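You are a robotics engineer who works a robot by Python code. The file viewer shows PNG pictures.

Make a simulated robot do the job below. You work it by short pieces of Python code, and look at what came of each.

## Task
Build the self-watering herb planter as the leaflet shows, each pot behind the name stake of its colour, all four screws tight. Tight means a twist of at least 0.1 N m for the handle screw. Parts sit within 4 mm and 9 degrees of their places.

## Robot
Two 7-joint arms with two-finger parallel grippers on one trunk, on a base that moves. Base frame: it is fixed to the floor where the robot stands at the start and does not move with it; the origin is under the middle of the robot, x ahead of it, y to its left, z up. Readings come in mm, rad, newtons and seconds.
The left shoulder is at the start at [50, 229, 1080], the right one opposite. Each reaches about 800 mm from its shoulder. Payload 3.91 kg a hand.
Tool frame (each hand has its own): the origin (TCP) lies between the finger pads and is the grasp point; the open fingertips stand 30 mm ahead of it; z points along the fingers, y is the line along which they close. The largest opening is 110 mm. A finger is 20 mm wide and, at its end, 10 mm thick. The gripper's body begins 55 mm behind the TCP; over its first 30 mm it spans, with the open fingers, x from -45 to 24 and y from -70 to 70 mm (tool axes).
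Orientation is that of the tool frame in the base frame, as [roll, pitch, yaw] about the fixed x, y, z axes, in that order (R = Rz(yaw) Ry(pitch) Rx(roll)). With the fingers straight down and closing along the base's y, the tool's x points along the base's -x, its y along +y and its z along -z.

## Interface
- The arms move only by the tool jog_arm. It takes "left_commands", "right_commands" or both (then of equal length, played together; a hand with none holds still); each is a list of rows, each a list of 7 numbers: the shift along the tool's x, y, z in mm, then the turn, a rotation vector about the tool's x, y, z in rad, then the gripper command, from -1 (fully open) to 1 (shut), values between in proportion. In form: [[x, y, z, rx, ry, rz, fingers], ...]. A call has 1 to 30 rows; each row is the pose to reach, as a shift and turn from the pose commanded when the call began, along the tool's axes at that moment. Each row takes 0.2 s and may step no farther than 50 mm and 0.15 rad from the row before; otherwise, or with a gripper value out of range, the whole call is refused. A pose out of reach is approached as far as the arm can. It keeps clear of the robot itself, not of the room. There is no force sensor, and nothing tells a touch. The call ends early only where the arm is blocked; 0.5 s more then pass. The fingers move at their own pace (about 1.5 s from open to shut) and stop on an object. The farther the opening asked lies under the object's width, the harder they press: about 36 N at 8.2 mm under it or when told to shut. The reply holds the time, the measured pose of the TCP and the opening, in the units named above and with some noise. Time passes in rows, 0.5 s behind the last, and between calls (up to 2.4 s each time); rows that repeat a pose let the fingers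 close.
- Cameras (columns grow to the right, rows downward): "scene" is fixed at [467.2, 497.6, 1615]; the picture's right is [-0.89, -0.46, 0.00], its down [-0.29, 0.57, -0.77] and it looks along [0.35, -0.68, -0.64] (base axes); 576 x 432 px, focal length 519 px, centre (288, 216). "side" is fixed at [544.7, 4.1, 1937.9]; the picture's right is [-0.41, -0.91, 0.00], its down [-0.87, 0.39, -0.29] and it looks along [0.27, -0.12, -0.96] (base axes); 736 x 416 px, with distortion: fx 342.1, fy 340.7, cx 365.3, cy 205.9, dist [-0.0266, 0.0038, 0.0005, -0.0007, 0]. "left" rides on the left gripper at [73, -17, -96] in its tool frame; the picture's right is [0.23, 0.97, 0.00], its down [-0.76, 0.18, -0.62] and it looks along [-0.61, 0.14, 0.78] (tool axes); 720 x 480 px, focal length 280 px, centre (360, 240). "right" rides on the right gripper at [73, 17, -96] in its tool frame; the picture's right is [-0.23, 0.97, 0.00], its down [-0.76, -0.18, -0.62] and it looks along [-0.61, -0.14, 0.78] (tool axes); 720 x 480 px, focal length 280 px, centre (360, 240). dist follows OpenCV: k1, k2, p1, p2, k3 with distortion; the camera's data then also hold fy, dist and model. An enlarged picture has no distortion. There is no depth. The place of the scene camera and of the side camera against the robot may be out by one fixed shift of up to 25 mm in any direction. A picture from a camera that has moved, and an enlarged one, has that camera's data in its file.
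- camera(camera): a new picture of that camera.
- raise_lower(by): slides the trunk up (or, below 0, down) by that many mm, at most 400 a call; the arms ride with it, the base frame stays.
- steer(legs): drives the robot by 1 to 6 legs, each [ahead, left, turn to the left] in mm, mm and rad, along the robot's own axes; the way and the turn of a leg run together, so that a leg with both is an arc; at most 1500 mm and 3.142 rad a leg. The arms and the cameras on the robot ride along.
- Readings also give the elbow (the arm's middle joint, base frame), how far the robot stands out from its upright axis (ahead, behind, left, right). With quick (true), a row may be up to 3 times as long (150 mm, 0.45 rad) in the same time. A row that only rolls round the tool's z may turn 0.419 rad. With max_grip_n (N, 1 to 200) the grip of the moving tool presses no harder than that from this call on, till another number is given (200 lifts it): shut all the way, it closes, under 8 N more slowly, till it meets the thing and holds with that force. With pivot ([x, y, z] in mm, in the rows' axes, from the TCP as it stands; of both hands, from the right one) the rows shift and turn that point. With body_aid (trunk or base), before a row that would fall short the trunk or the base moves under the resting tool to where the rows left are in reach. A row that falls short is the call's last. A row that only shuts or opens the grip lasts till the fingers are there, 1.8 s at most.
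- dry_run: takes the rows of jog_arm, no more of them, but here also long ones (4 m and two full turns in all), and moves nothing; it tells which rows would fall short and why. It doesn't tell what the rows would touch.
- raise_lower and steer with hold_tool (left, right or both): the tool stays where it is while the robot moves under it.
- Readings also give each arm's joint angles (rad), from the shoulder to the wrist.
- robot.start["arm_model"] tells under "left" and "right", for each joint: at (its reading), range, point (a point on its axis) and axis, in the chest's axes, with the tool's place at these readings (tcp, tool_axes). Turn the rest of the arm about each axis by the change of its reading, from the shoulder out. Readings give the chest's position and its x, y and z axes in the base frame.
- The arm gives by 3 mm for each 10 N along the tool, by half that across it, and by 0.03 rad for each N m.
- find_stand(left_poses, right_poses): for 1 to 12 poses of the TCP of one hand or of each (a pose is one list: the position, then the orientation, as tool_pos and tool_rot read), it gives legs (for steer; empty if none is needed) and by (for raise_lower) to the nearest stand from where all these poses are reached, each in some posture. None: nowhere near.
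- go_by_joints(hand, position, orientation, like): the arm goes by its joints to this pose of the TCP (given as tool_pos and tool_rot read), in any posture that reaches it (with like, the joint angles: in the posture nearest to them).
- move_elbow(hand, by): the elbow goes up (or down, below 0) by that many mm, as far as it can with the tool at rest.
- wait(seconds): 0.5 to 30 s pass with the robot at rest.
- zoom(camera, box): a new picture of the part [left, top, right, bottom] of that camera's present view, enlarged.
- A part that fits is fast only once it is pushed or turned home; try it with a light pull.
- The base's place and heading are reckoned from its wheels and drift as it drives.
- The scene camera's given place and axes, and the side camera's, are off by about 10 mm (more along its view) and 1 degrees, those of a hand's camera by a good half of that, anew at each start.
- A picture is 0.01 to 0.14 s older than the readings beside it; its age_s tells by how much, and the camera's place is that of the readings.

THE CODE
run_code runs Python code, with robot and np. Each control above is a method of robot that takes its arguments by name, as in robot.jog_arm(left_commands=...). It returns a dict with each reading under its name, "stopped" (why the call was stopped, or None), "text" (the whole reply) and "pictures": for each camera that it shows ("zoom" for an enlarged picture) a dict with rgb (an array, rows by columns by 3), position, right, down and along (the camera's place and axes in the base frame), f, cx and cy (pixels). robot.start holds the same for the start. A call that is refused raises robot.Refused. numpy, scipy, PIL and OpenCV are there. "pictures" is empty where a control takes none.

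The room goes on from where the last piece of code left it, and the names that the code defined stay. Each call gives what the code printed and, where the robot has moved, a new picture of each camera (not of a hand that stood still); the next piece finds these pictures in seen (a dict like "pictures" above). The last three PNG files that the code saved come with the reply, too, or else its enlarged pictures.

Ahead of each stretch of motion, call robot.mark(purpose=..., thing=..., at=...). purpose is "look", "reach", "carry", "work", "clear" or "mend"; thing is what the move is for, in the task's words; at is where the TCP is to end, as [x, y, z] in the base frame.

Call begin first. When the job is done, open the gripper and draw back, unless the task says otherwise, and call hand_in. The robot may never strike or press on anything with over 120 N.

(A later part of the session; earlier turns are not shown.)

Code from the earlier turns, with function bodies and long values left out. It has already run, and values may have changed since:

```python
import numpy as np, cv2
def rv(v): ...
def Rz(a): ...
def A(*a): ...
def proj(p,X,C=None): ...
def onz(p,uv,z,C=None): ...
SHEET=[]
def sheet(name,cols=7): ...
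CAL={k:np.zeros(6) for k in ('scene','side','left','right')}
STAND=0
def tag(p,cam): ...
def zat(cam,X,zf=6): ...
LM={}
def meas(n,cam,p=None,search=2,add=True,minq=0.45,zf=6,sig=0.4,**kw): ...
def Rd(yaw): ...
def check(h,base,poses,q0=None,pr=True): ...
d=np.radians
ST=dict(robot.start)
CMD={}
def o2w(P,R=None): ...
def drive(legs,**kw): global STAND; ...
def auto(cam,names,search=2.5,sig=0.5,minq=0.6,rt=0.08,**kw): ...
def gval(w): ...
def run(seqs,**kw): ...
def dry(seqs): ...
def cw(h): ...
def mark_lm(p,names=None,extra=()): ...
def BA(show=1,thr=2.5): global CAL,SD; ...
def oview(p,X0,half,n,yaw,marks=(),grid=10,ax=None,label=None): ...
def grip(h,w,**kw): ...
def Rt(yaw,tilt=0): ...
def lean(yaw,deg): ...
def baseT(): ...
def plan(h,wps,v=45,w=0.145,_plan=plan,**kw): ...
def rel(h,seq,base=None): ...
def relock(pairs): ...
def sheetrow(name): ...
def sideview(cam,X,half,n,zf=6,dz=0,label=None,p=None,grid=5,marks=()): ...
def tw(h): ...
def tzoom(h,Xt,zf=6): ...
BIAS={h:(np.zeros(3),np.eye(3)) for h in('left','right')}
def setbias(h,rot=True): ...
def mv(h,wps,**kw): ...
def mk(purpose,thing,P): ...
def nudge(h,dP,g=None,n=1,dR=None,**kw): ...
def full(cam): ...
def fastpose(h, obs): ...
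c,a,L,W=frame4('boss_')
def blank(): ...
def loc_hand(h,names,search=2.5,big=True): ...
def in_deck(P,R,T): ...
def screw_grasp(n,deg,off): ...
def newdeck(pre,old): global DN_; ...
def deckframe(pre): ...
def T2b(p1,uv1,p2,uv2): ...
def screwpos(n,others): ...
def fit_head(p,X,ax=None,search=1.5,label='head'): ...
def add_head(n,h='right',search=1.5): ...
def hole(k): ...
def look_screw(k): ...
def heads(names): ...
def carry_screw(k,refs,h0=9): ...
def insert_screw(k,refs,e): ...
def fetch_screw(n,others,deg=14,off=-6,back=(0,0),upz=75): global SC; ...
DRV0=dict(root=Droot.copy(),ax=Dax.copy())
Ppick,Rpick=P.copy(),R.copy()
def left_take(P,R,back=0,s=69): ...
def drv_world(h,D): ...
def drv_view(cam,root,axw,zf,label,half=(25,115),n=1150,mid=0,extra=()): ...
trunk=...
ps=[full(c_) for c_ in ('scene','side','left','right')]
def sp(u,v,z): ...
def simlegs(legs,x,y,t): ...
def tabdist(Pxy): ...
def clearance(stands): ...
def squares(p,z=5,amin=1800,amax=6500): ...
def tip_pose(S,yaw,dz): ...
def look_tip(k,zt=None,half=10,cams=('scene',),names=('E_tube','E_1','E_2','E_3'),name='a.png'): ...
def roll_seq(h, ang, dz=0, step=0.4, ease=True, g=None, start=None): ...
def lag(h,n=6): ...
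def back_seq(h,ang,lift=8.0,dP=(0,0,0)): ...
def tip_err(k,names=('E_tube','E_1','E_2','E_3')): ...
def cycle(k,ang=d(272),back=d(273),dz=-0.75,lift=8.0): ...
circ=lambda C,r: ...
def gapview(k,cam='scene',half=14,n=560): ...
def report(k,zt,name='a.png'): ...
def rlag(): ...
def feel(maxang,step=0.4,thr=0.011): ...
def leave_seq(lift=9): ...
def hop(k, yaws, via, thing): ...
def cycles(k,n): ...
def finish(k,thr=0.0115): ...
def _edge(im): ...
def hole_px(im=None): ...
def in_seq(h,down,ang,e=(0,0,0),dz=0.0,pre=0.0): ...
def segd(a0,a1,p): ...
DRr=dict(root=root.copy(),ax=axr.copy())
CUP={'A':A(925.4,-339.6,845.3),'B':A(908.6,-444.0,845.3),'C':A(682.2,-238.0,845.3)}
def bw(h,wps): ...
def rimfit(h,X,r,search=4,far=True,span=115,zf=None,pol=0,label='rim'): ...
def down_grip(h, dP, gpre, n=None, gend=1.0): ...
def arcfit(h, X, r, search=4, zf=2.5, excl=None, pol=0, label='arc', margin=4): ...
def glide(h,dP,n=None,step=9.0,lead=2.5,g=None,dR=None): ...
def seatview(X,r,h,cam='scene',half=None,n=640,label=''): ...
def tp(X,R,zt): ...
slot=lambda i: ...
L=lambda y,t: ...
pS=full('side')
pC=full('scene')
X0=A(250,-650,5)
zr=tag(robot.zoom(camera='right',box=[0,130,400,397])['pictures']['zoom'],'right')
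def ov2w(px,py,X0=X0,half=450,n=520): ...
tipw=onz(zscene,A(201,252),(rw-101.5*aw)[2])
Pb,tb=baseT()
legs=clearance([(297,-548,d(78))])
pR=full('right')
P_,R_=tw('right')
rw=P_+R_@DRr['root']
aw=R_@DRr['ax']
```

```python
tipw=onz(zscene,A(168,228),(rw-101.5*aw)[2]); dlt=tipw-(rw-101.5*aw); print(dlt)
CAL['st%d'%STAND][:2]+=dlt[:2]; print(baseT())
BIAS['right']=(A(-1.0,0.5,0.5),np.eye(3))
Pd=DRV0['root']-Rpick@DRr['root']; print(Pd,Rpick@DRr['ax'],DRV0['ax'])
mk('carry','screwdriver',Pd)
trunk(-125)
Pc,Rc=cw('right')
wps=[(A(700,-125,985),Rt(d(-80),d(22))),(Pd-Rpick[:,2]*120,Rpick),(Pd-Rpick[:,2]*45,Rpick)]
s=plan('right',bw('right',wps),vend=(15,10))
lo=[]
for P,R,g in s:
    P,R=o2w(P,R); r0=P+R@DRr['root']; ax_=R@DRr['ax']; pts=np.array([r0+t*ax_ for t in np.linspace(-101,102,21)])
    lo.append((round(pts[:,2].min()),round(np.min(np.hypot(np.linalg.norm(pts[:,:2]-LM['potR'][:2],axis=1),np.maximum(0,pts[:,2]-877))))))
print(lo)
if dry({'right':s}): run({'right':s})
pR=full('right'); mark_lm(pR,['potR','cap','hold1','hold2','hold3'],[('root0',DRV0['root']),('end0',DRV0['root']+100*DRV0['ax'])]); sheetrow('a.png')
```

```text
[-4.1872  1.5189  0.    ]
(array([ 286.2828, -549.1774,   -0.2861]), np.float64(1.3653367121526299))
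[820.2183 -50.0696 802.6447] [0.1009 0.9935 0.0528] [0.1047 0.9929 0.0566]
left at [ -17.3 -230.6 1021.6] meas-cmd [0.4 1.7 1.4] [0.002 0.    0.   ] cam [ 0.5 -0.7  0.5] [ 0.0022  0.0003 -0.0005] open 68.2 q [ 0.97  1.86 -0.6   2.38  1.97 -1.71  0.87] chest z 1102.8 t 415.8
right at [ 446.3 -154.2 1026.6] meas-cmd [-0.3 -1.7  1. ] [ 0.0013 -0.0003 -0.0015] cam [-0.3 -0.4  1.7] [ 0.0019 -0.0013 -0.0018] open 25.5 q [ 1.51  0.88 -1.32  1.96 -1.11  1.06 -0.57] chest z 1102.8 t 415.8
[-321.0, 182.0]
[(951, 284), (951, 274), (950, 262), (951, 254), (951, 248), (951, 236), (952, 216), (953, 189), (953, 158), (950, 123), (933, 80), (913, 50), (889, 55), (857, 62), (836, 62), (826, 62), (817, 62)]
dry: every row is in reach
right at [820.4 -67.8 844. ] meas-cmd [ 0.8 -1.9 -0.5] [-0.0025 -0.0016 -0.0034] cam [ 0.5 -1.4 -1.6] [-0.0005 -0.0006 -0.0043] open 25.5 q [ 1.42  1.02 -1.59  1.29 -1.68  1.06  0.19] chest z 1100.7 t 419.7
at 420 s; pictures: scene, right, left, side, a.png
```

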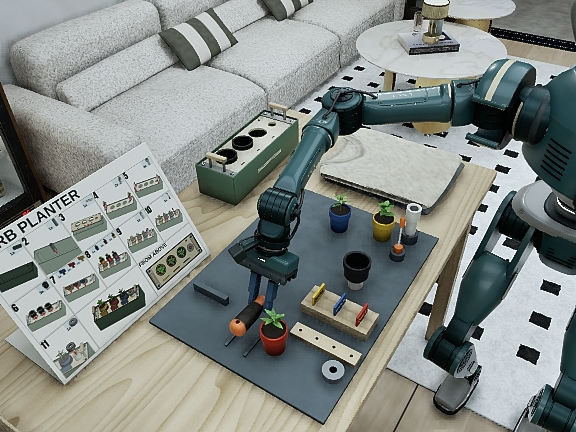

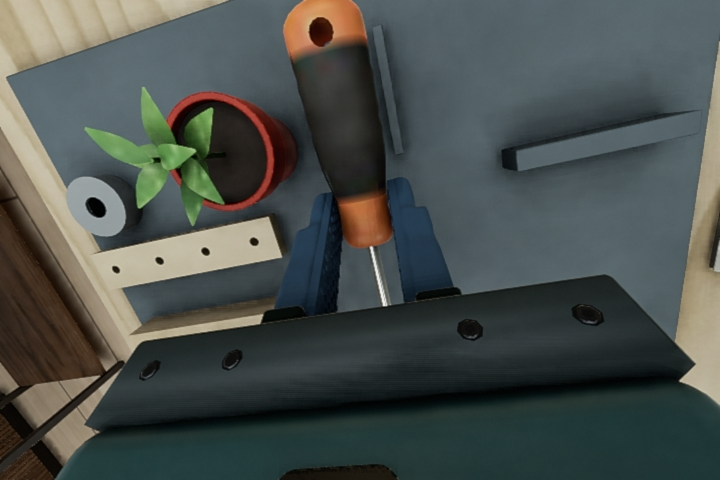

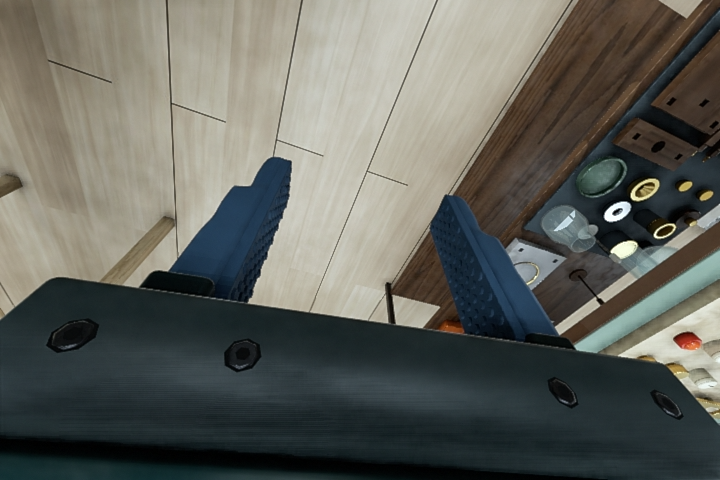

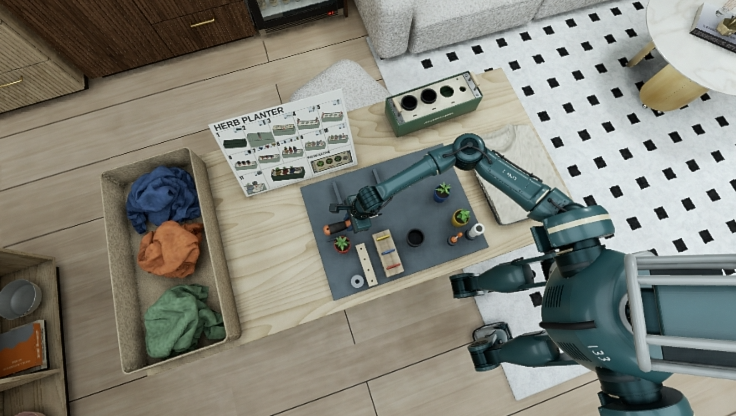

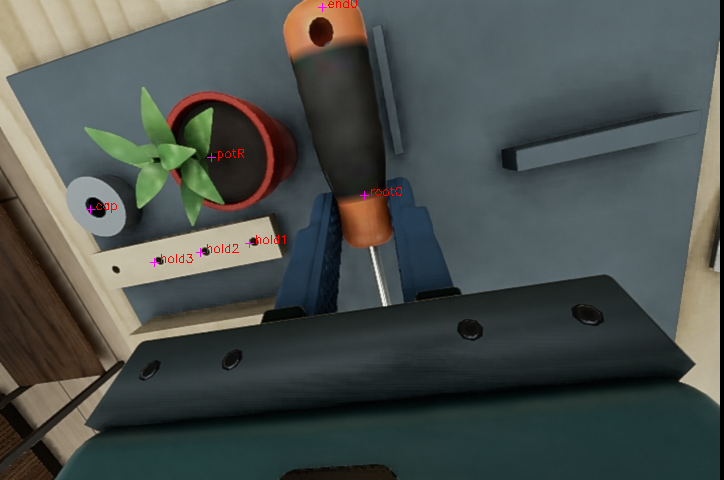

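```python
relock([('cap',pR,(96,207.5)),('hold1',pR,(254,241.5)),('hold2',pR,(206,251.5)),('hold3',pR,(160,261))])
o=auto('right',['cap','hold1','hold2','hold3'],search=2.0)
f=meas('potR','right',search=2,add=False,zf=2); print(f['c']-LM['potR'],f['r'],f['q'])
sheetrow('a.png')
BA(0); print(baseT(),np.degrees(baseT()[1])); setbias('right')
P_,R_=tw('right'); rw=P_+R_@DRr['root']; aw=R_@DRr['ax']
drv_view('scene',rw,aw,3,'scene',n=900); drv_view('side',rw,aw,4,'side',n=900); sheet('b.png',1)
print({n:np.round(LM[n],1) for n in ('E_1','E_tube','cap','potR','tube')})
```

```text
relock [-3.7137 -0.3911  0.0013] [ 0.3 -0.  -0.4  0.3  0.  -0.   0.1 -0.2  0. ]
right ok: {'cap': [0.2, -0.1], 'hold1': [-0.4, 0.0], 'hold2': [-0.3, 0.0], 'hold3': [-0.1, -0.0]}
[-0.8066  0.1298  0.    ] 26.407250896012904 0.6944444444444444
(array([ 283.7638, -549.3646,    0.068 ]), np.float64(1.3677290144918648)) 78.36510004797127
bias [ 0.51 -1.36 -1.48] [-0.0003 -0.0004 -0.0043]
{'E_1': array([1137.1, -440.2,  849.6]), 'E_tube': array([1114. , -651.3,  849.6]), 'cap': array([636. , -10. , 784.7]), 'potR': array([761.6, -13.2, 828.6]), 'tube': array([ 621.1, -432.1,  868.9])}
at 420 s; pictures: a.png, b.png
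```

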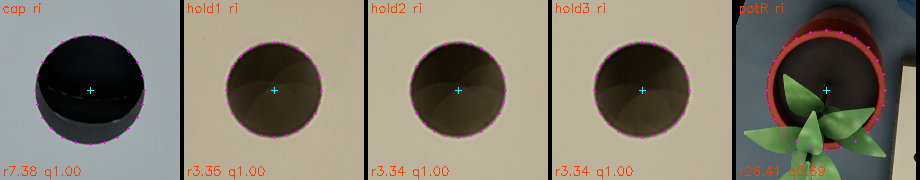

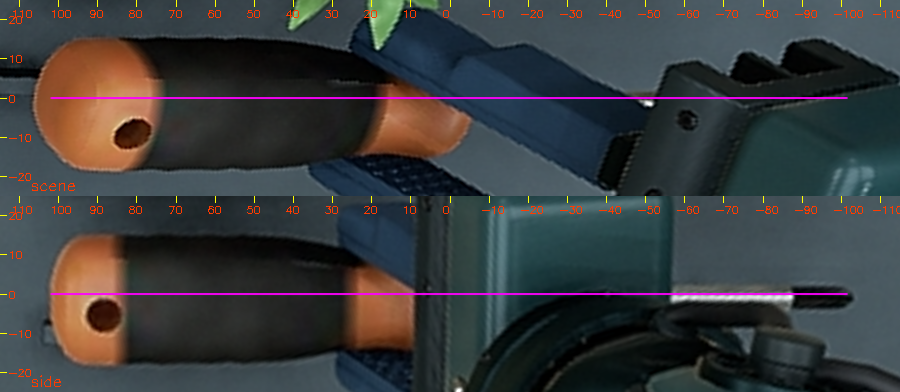

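```python
mv('right',[(Pd-Rpick[:,2]*18+A(0.8,0,0),Rpick),(Pd+A(0.8,0,0.2),Rpick)],vend=(10,5),blend=5)
P_,R_=loc_hand('right',['cap','hold1','hold2','hold3']); SHEET.clear() if False else None
SHEET.clear(); print(P_-Pd)
drv_view('scene',DRV0['root'],DRV0['ax'],3,'scene',n=900,half=(35,115)); drv_view('side',DRV0['root'],DRV0['ax'],4,'side',n=900,half=(35,115)); sheet('b.png',1)
```

```text
right at [821.  -49.4 802.7] meas-cmd [ 0.5 -0.7 -1.6] [-0.0032 -0.     -0.0046] cam [-0.1 -1.2 -0.5] [-0.0018 -0.0002 -0.0058] open 25.5 q [ 1.34  0.93 -1.59  1.13 -1.66  0.98  0.13] chest z 1100.7 t 421.0
right ok: {'hold1': [-0.9, -0.7], 'hold2': [-1.1, -0.7]}
[0.6687 0.5914 0.6851]
at 421 s; pictures: scene, right, side, b.png
```

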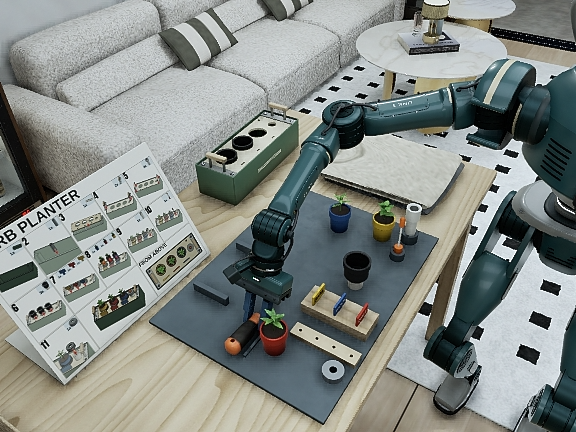

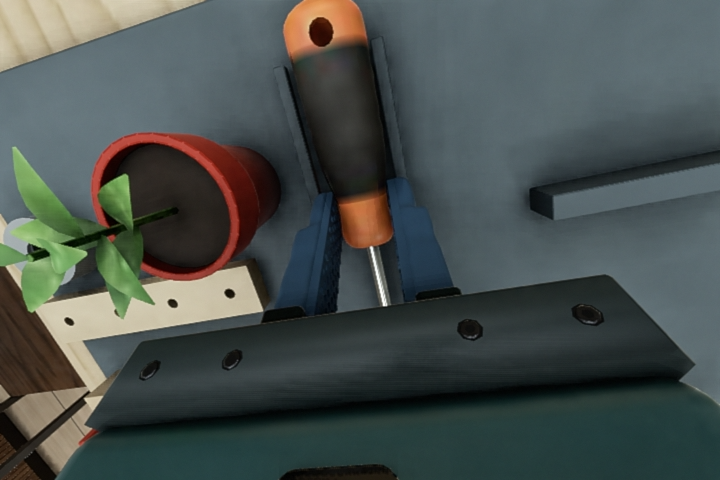

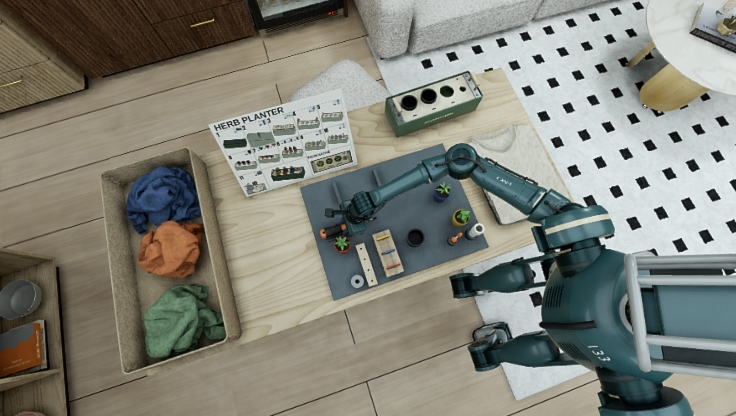

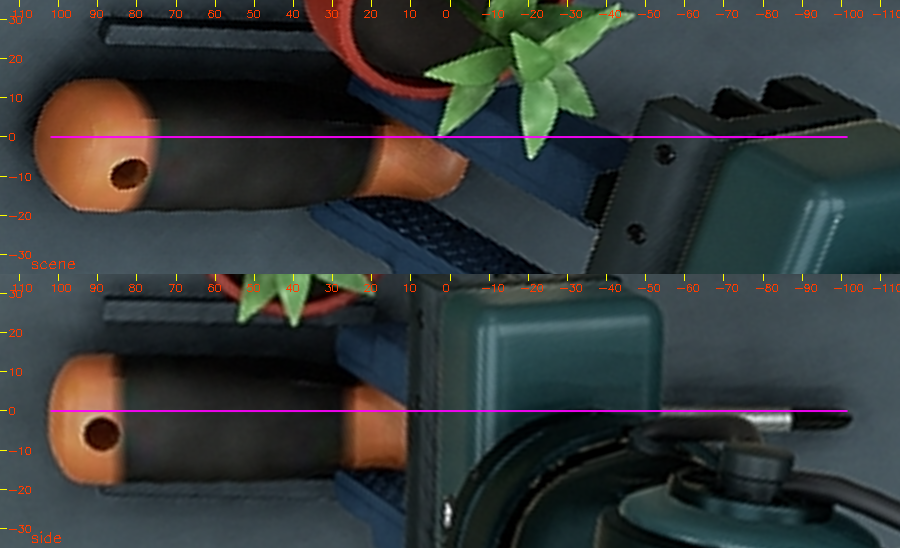

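```python
Pb,tb=baseT(); SH=Pb+Rz(tb)@A(50,-229,0); print(SH)
def dryto(h,wps,pr=True):
    s=plan(h,wps); r=robot.dry_run(**{h+'_commands':rel(h,s[::max(1,-(-len(s)//29))]+[s[-1]])}); t=r['text']
    if pr: print(t[:330].replace('\n',' | '))
    return t.startswith('every row')
up=(Pd-Rpick[:,2]*130,Rpick)
Et=LM['E_tube']; dirn=(Et-SH)*A(1,1,0); D0=np.linalg.norm(dirn); dirn/=D0; print(D0)
for back in (0,5,10,15,20):
    print(back,end=' ')
    dryto('right',[up,(A(900,-500,980),Rd(d(-93))),(Et-dirn*(back+40)+A(0,0,120),Rd(d(-93))),(Et-dirn*back+A(0,0,46),Rd(d(-93)))])
blank()
```

```text
[ 518.1421 -546.5754    0.068 ]
605.0390327890476
0 every row is in reach
5 every row is in reach
10 every row is in reach
15 every row is in reach
20 every row is in reach
at 421 s; pictures: scene, side, z.png
```

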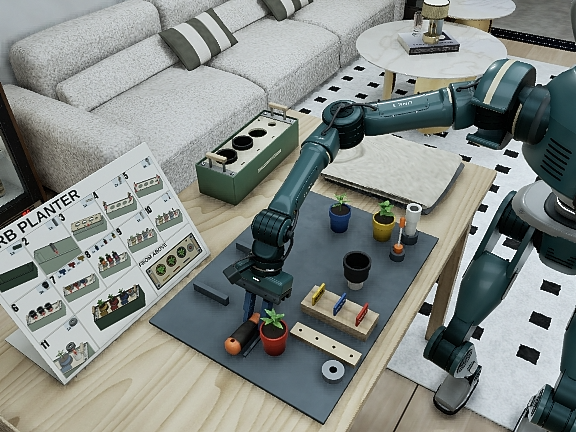

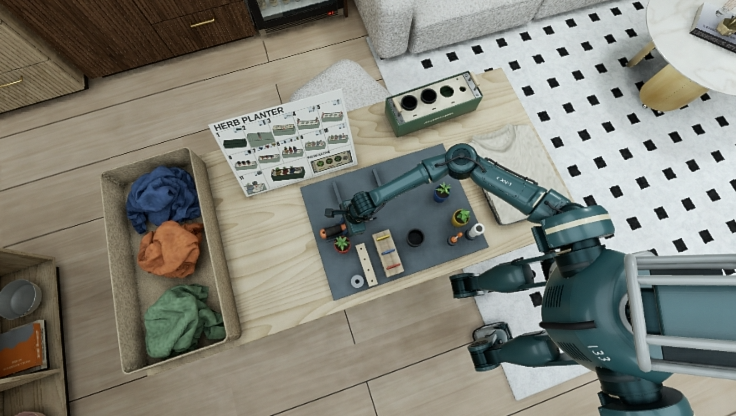

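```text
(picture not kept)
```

```python
for back in (-3,-6,-10,-15):
    print(back,end=' ')
    dryto('right',[up,(A(900,-500,980),Rd(d(-93))),(Et-dirn*(back+40)+A(0,0,120),Rd(d(-93))),(Et-dirn*back+A(0,0,46),Rd(d(-93)))])
for z_ in (80,100,125):
    print('z',z_,end=' ')
    dryto('right',[up,(A(900,-500,980),Rd(d(-93))),(Et-dirn*40+A(0,0,z_),Rd(d(-93))),(Et+A(0,0,z_),Rd(d(-93)))])
Bn=(Pb[0],Pb[1],tb,1101)
check('right',Bn,[('tube',Et+A(0,0,46),Rd(d(-93))),('tubeH',Et+A(0,0,125),Rd(d(-93)))],[1.5,2.0,-1.58,0.66,-1.54,1.56,-1.4])
blank()
```

```text
-3 every row is in reach
-6 every row is in reach
-10 every row is in reach
-15 every row is in reach
z 80 every row is in reach
z 100 every row is in reach
z 125 every row is in reach
tube       err   0.0 margin 0.38 [ 1.59  1.74 -1.7   0.41 -1.47  1.52 -1.48] elbow [ 814. -642. 1098.]
tubeH      err   0.0 margin 0.29 [ 0.92  1.74 -0.9   0.33 -1.57  1.68 -1.52] elbow [ 816. -630. 1133.]
at 421 s; pictures: scene, side, z.png
```

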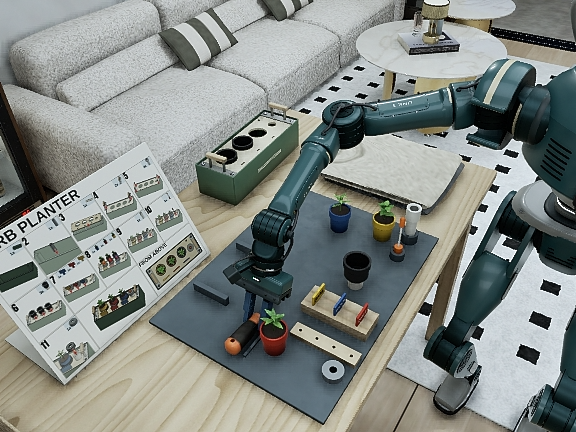

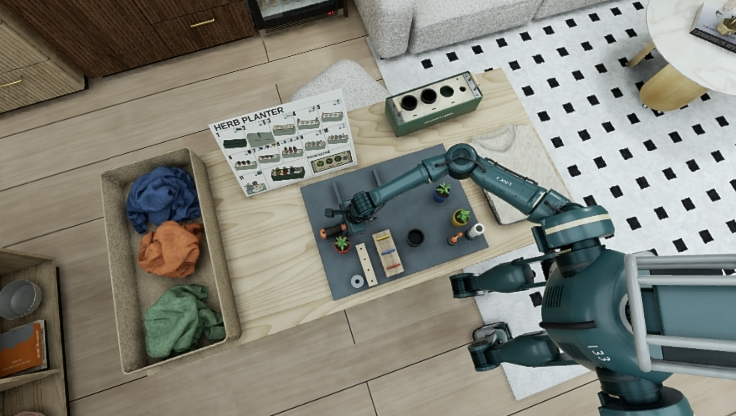

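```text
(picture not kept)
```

```python
def gpose(top,depth,R): return top-A(0,0,depth)-30*R[:,2]     # the fingertips' middle on the part's axis, 'depth' under its top
Pc,Rc=cw('right'); mk('clear','screwdriver',Pc-Rc[:,2]*110)
grip('right',42)
RC=lean(240,12); Pg=gpose(CUP['C'],9.5,RC)
BIAS['right']=(A(0.0,-0.5,-0.8),rv(A(0,0,-0.003)))
wps=[(Pc-Rc[:,2]*105,Rc,gval(42)),(A(740,-180,935),lean(252,15),gval(80)),(Pg+A(0,0,58),RC),(Pg+A(0,0,30),RC)]
s=plan('right',wps[:1]+bw('right',wps[1:]),vend=(15,10),blend=30)
if dry({'right':s}):
    mk('reach','net cup',Pg); run({'right':s})
    full('right'); c2,n_=arcfit('right',CUP['C'],29.4,search=5,zf=2,pol=1)
    P_,R_=tw('right'); print(c2,n_,'want-tcp',gpose(c2,9.5,R_)-P_)
    drv_view('side',DRV0['root'],DRV0['ax'],4,'side',n=900,half=(35,115)); sheetrow('a.png')
```

```text
right at [822.  -49.4 804. ] meas-cmd [ 1.5 -0.7 -0.3] [-0.0022 -0.0001 -0.0046] cam [ 0.4 -2.   0.5] [-0.0032 -0.0016 -0.0047] open 41.5 q [ 1.34  0.93 -1.59  1.14 -1.66  0.98  0.13] chest z 1100.7 t 421.8
dry: every row is in reach
right at [ 682.8 -244.8  896.7] meas-cmd [ 3.7 -1.9  0.7] [-0.0024 -0.0014 -0.002 ] cam [ 2.1 -1.6  1.3] [ 0.0005 -0.001  -0.0033] open 79.3 q [ 1.5   1.36 -1.57  2.24 -1.82  1.46  1.21] chest z 1100.2 t 424.5
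[ 683.1315 -238.6078  845.3   ] 89 want-tcp [ -1.1856   0.4757 -32.1104]
at 424 s; pictures: scene, right, side, a.png
```

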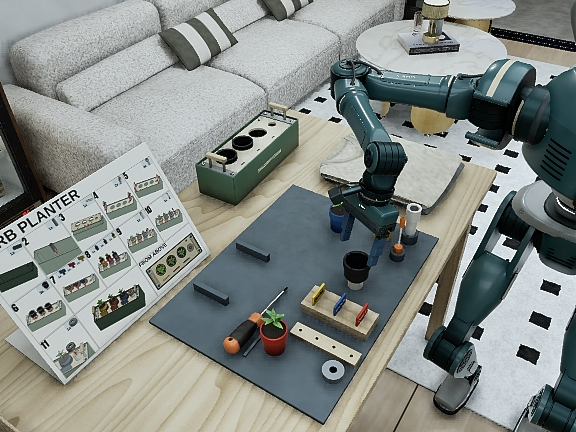

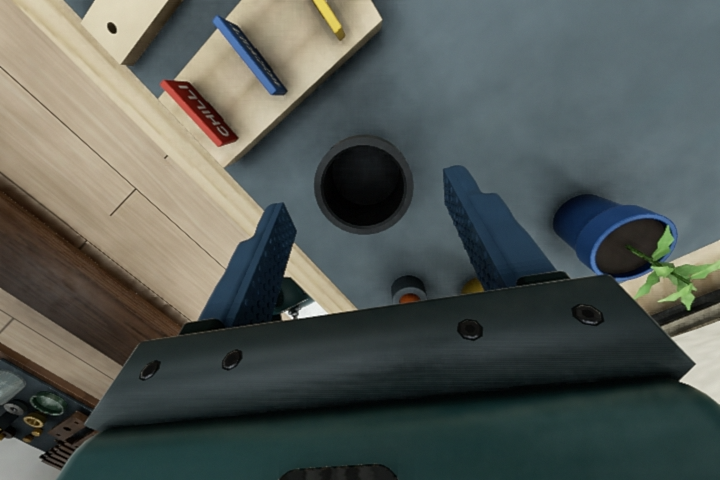

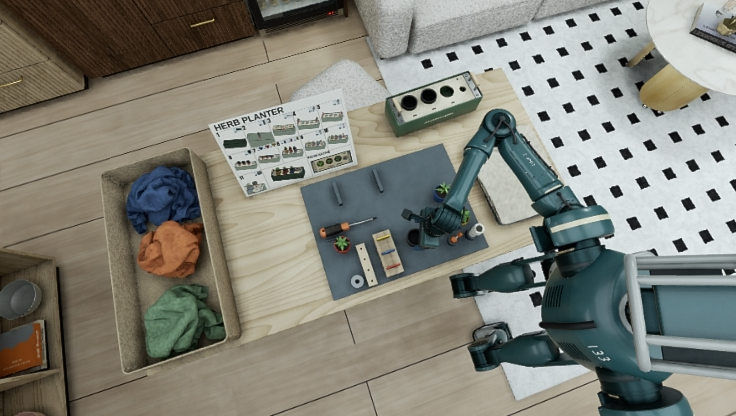

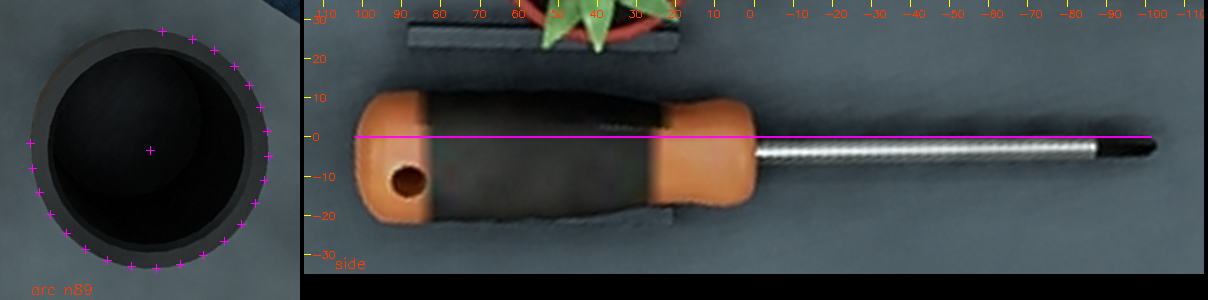

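```python
def held_circle(h,ztop,r,zf=1.8,search=3,pol=1):
    full(h); P_,R_=tw(h); F=P_+30*R_[:,2]; ya=np.arctan2(R_[1,1],R_[0,1])
    c2,n_=arcfit(h,A(F[0],F[1],ztop),r,search=search,zf=zf,pol=pol,excl=lambda t:abs(np.cos(t-ya))>0.85)
    T=dict(top=R_.T@(c2-P_),up=R_.T@A(0,0,1.)); print('held: top in tool',np.round(T['top'],2),'off',np.round(c2-F,2),n_,'open',ST[h+'_opening']); return T
run({'right':down_grip('right',A(-1.2,0.5,-31.4),70)})
TC3=held_circle('right',845.3,29.4)
if 57<ST['right_opening']<60:
    E=LM['E_3']; Pc,Rc=cw('right'); RP=lean(140,12)
    at=lambda X,R,T=TC3: X-R@T['top']          # TCP for the part's top centre at X
    Ph=at(E+A(0,0,76.3-18),RP)
    wps=[(Pc+A(0,0,70),Rc),(A(800,-315,992),lean(205,12)),(at(E+A(-60,25,76.3+36),RP),lean(148,12)),(at(E+A(0,0,76.3+28),RP),RP),(Ph,RP)]
    s=plan('right',wps[:1]+bw('right',wps[1:]),vend=(15,10),blend=30)
    if dry({'right':s}):
        mk('carry','net cup',at(E+A(0,0,13.5),RP)); run({'right':s})
        full('right'); o=auto('right',['E_tube'],search=5); P_,R_=fastpose('right',o)
        print('body',P_+R_@(TC3['top']-35*TC3['up'])-E,'up',R_@TC3['up'])
        sideview('scene',E+A(0,0,20),(50,45),500,label='scene',marks=[E,circ(E,27)])
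        sideview('side',E+A(0,0,20),(50,45),500,label='side',marks=[E,circ(E,27)])
sheetrow('a.png')
```

```text
right at [ 679.1 -242.   864.4] meas-cmd [ 1.3  0.4 -0.2] [-0.0014  0.0003 -0.0016] cam [-0.1 -0.9  1.9] [-0.0015  0.0006 -0.001 ] open 58.4 q [ 1.45  1.33 -1.64  2.22 -1.9   1.37  1.24] chest z 1104.0 t 426.6
held: top in tool [ 2.75  2.23 22.23] off [ 2.48 -0.17  8.17] 39 open 58.4
dry: every row is in reach
right at [1125.6 -588.1  929.4] meas-cmd [ 0.6 -3.  -0.5] [-0.0019 -0.0029 -0.0041] cam [-0.5 -2.2 -0.7] [-0.0003 -0.002  -0.0042] open 58.4 q [ 1.59  1.81 -1.52  0.86 -1.82  1.53  1.11] chest z 1100.5 t 431.1
right ok: {'E_tube': [-0.3, -0.3]}
body [-0.0935 -1.5162 23.3173] up [-0.0034  0.0011  1.    ]
at 431 s; pictures: scene, right, side, a.png
```

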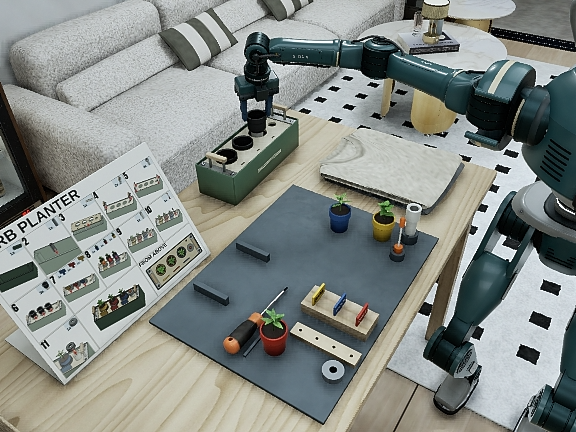

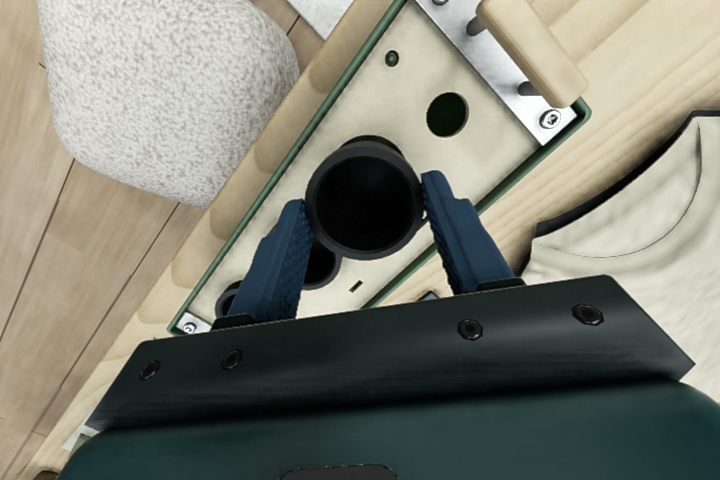

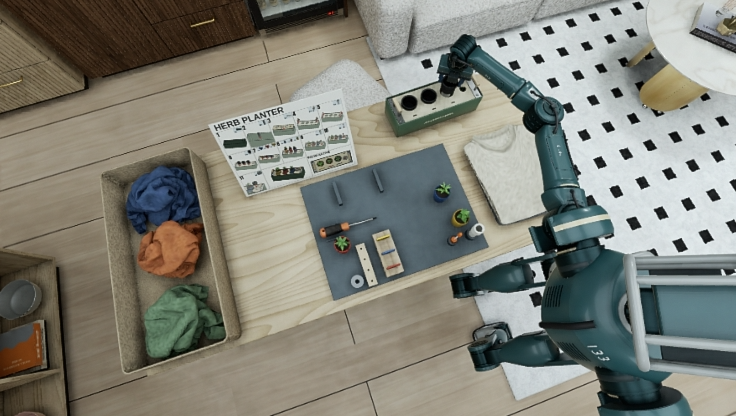

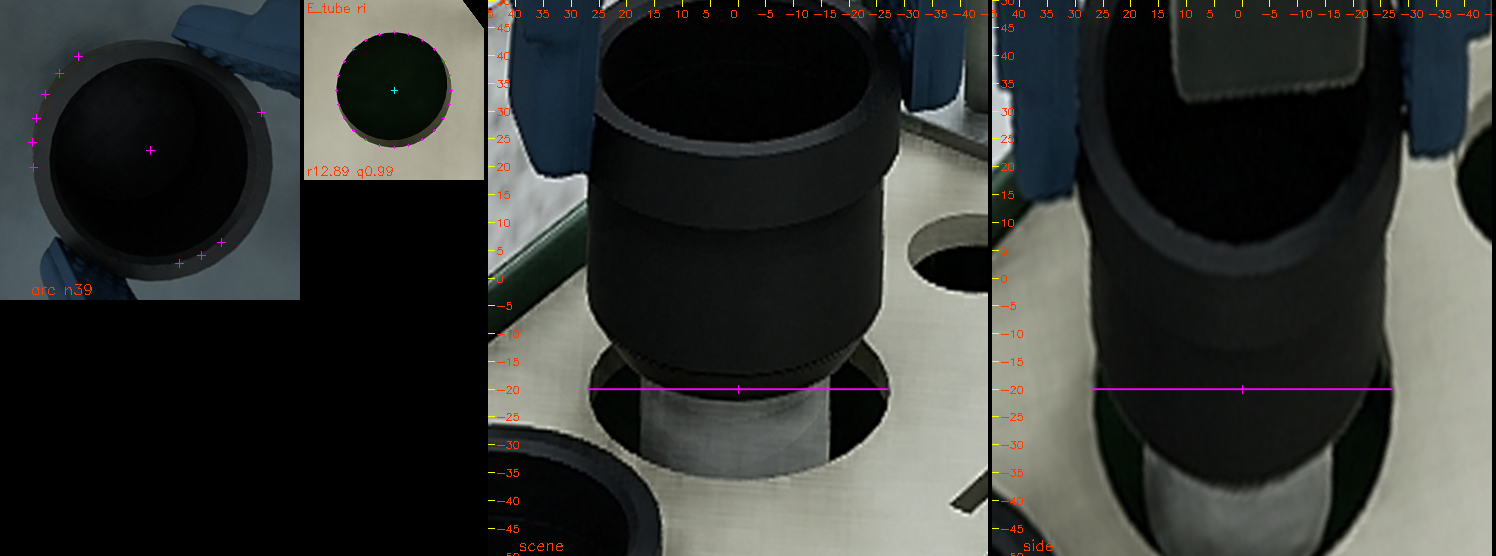

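```python
run({'right':glide('right',A(0,-0.9,-45.2),lead=4)})
seatview(E,29.4,13.5,label='cup3'); sheetrow('a.png')
```

```text
right at [1126.9 -589.8  895.1] meas-cmd [ 1.9 -3.8 10.4] [-0.0059 -0.0259 -0.0074] cam [-0.6 -3.2  9.5] [-0.0062 -0.0243 -0.0086] open 58.4 q [ 1.57  1.81 -1.67  0.86 -1.71  1.39  1.14] chest z 1099.7 t 432.9
at 433 s; pictures: scene, right, side, a.png
```

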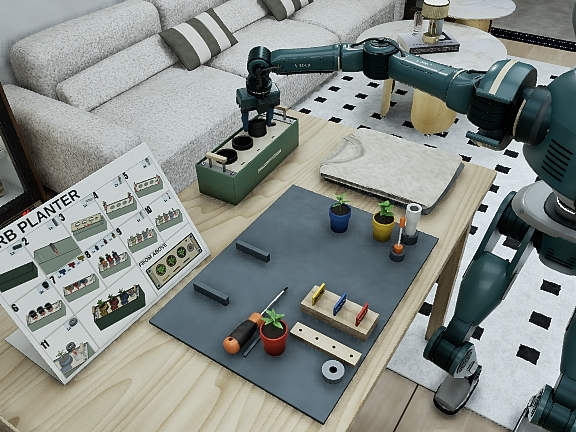

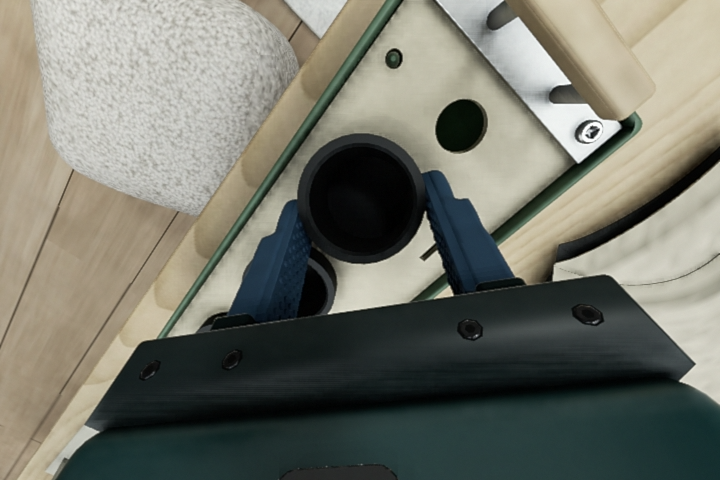

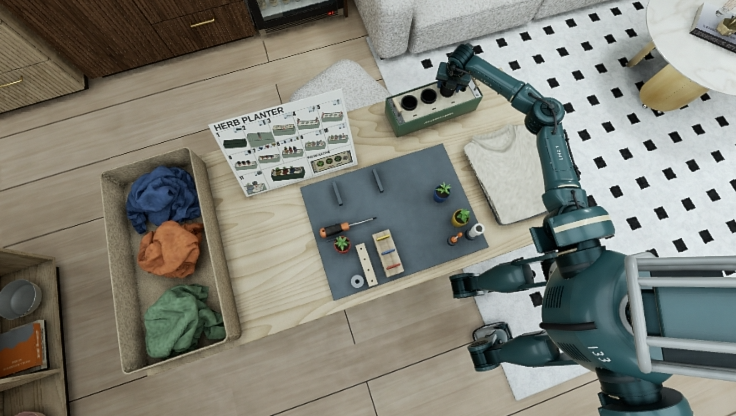

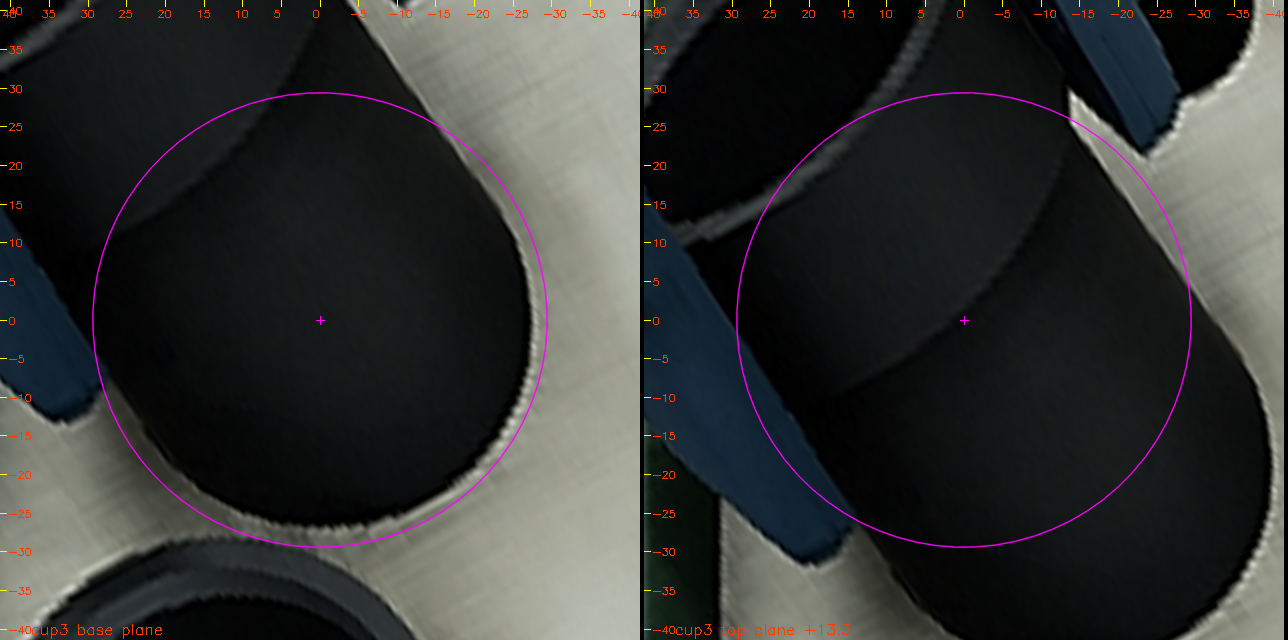

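```python
sideview('scene',E+A(0,0,15),(45,50),620,label='scene',marks=[E,circ(E,27),np.array([E,E+A(0,0,55)])])
sideview('side',E+A(0,0,15),(70,50),420,label='side',marks=[E,circ(E,27),np.array([E,E+A(0,0,55)])])
z=tzoom('right',A(0,0,25),2.5); SHEET.append(z['rgb'].astype(np.uint8))
sheetrow('a.png'); print(LM['stud'],Rz(-a)@(LM['stud']-c),Rz(-a)@(E-c))
```

```text
[1159.1441 -479.6219  781.0768] [-58.3021  35.9837 -61.2405] [55.4809 11.8495  7.297 ]
at 433 s; pictures: a.png
```

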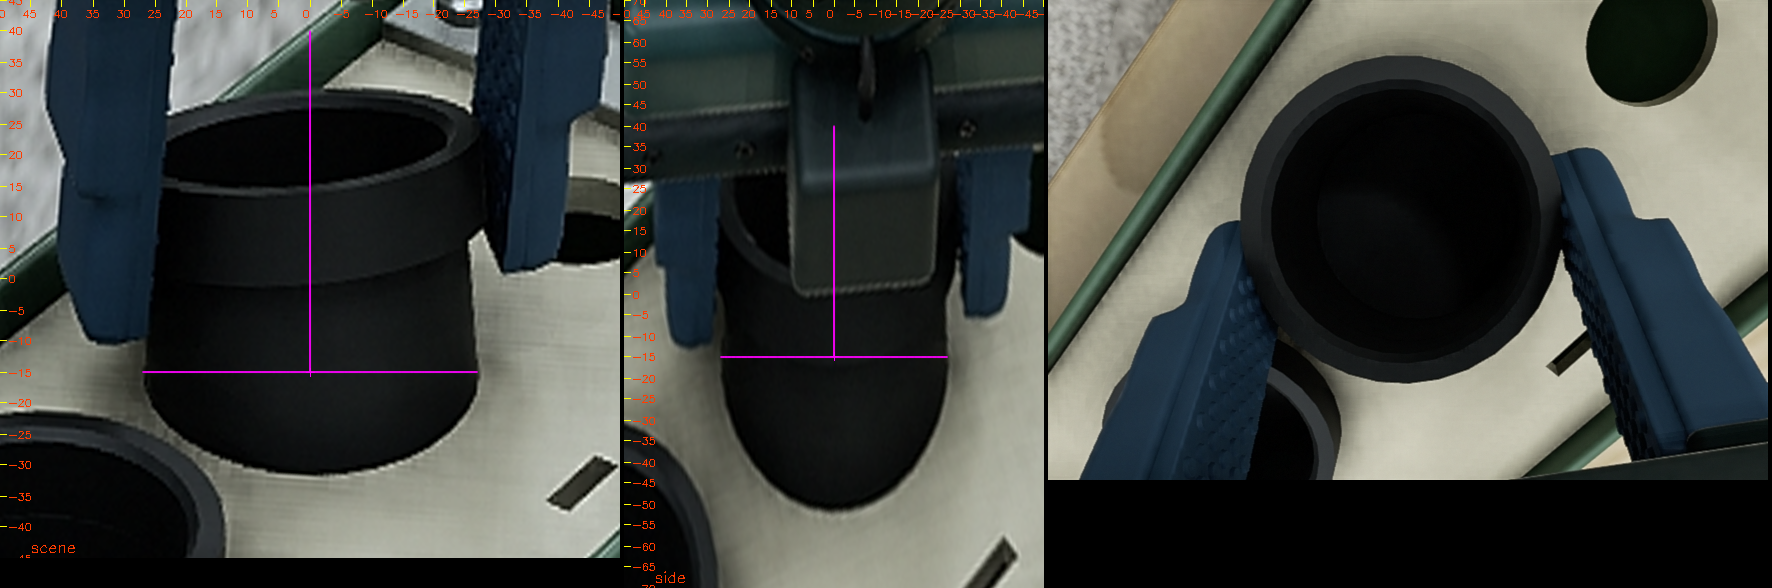

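```python
def cupfit(h,r=29.4,ax0=None,c0=None):
    pass
u_=A(np.cos(d(140)),np.sin(d(140)),0)
mk('mend','net cup',tw('right')[0]+5.5*u_)
s=nudge('right',A(0,0,7.5),n=1)
old=CMD['right']; CMD['right']=s[-1][:2]; s+=nudge('right',5.5*u_+A(0,0,3),n=3); CMD['right']=old
run({'right':s})
sideview('scene',E+A(0,0,15),(45,50),620,label='scene',marks=[E,circ(E,27),np.array([E,E+A(0,0,55)])])
z=tzoom('right',A(0,0,25),2.5); SHEET.append(z['rgb'].astype(np.uint8))
sheetrow('a.png')
```

```text
right at [1123.2 -586.5  897.6] meas-cmd [ 2.4 -4.1  2.4] [-0.0071 -0.0169 -0.0059] cam [ 1.2 -5.1  3.6] [-0.0063 -0.0184 -0.0056] open 58.3 q [ 1.65  1.83 -1.68  0.9  -1.77  1.43  1.16] chest z 1100.8 t 434.0
at 434 s; pictures: scene, right, side, a.png
```

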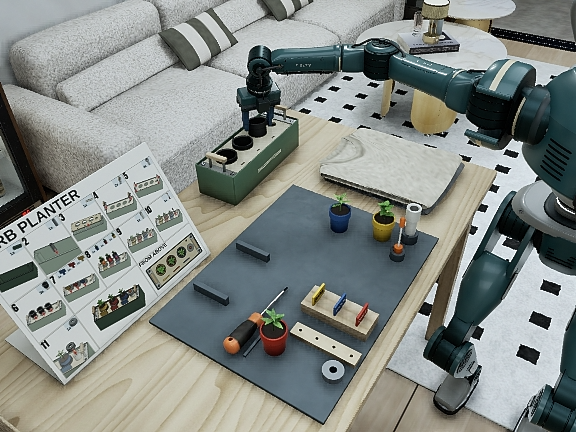

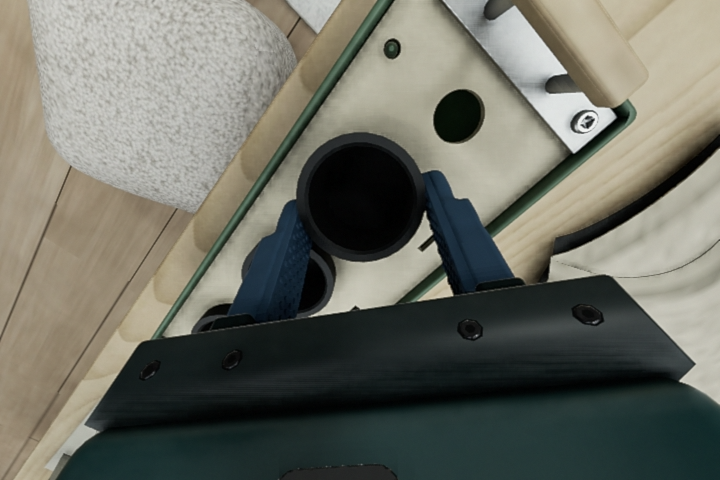

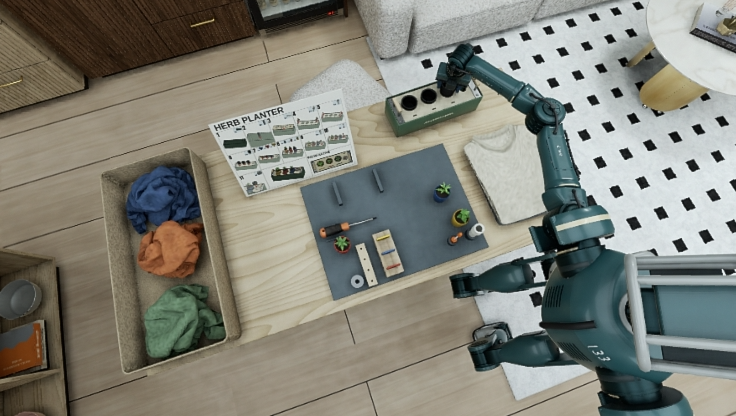

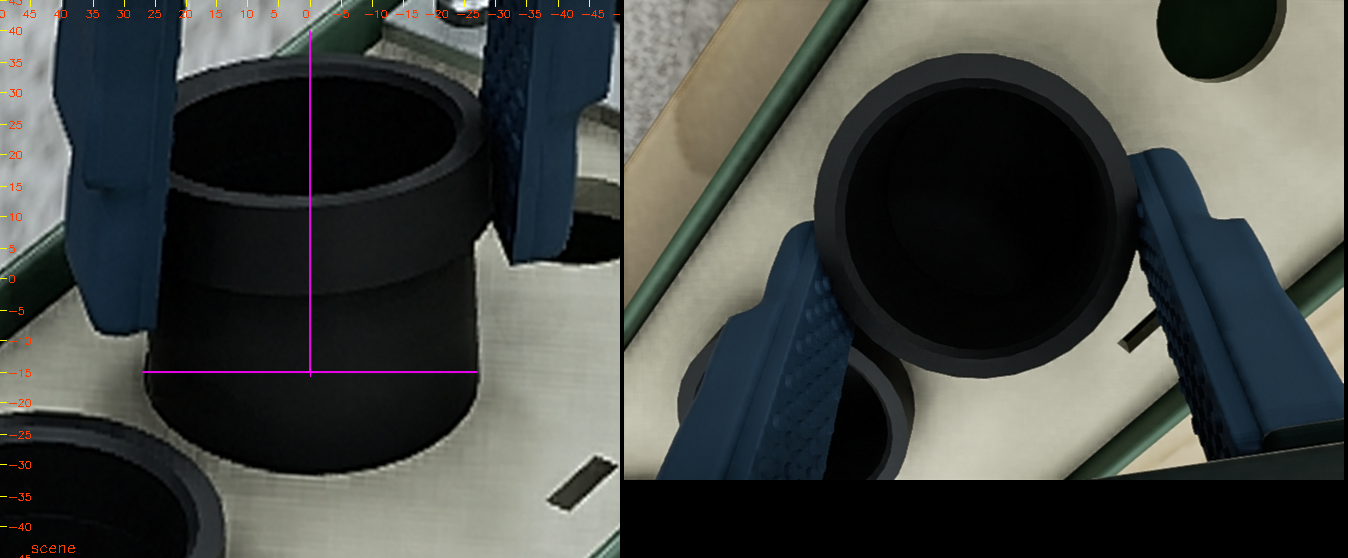

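```python
s=[(CMD['right'][0],CMD['right'][1],1.0)]+glide('right',0.5*u_+A(0,0,-10.5),n=4)
run({'right':s},max_grip_n=6)
sideview('scene',E+A(0,0,15),(45,50),620,label='scene',marks=[E,circ(E,27),np.array([E,E+A(0,0,55)])])
z=tzoom('right',A(0,0,25),2.5); SHEET.append(z['rgb'].astype(np.uint8))
sheetrow('a.png')
```

```text
right at [1119.6 -582.   885.8] meas-cmd [-0.8  0.1  1.1] [ 0.0027 -0.0068  0.0002] cam [-1.9 -0.8  0.9] [ 0.0029 -0.0062 -0.001 ] open 55.8 q [ 1.64  1.83 -1.72  0.92 -1.73  1.4   1.17] chest z 1099.9 t 435.5
at 436 s; pictures: scene, right, side, a.png
```

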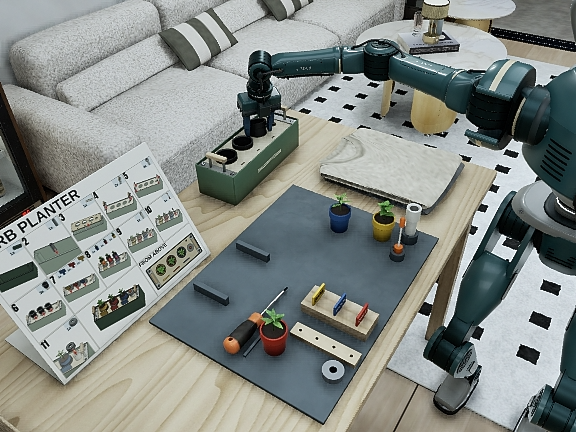

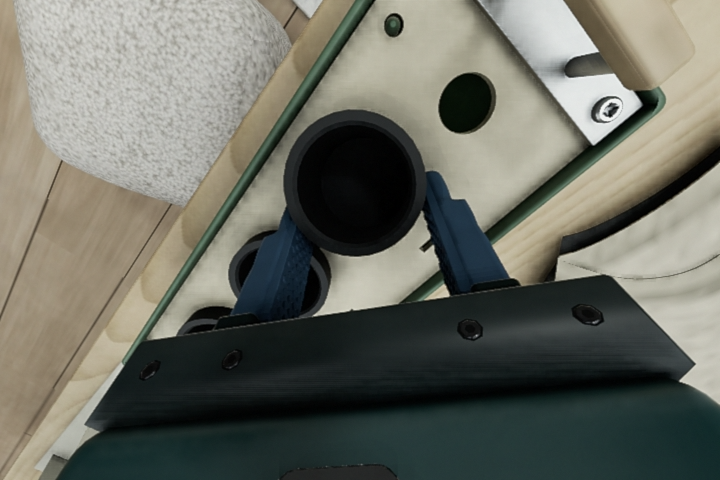

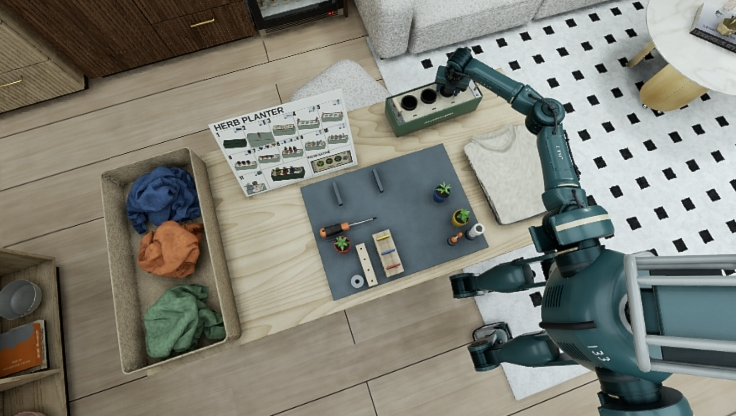

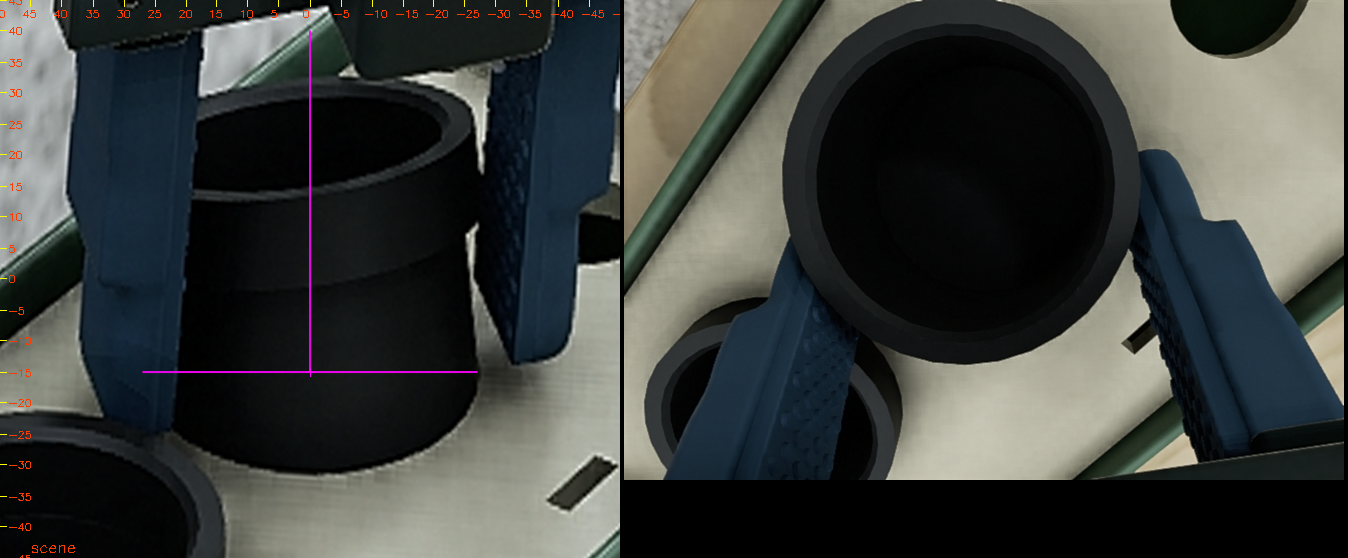

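```python
grip('right',68,max_grip_n=200)
sideview('scene',E+A(0,0,15),(45,50),620,label='scene',marks=[E,circ(E,27),np.array([E,E+A(0,0,55)])])
z=tzoom('right',A(0,0,25),2); SHEET.append(z['rgb'].astype(np.uint8))
sheetrow('a.png')
```

```text
right at [1119.7 -584.1  883.9] meas-cmd [-0.7 -2.  -0.8] [-0.0014  0.0006  0.0025] cam [-1.  -1.2  0.1] [-0.0001 -0.0001  0.0032] open 67.7 q [ 1.64  1.82 -1.73  0.9  -1.72  1.4   1.16] chest z 1099.9 t 436.1
at 436 s; pictures: scene, right, side, a.png
```

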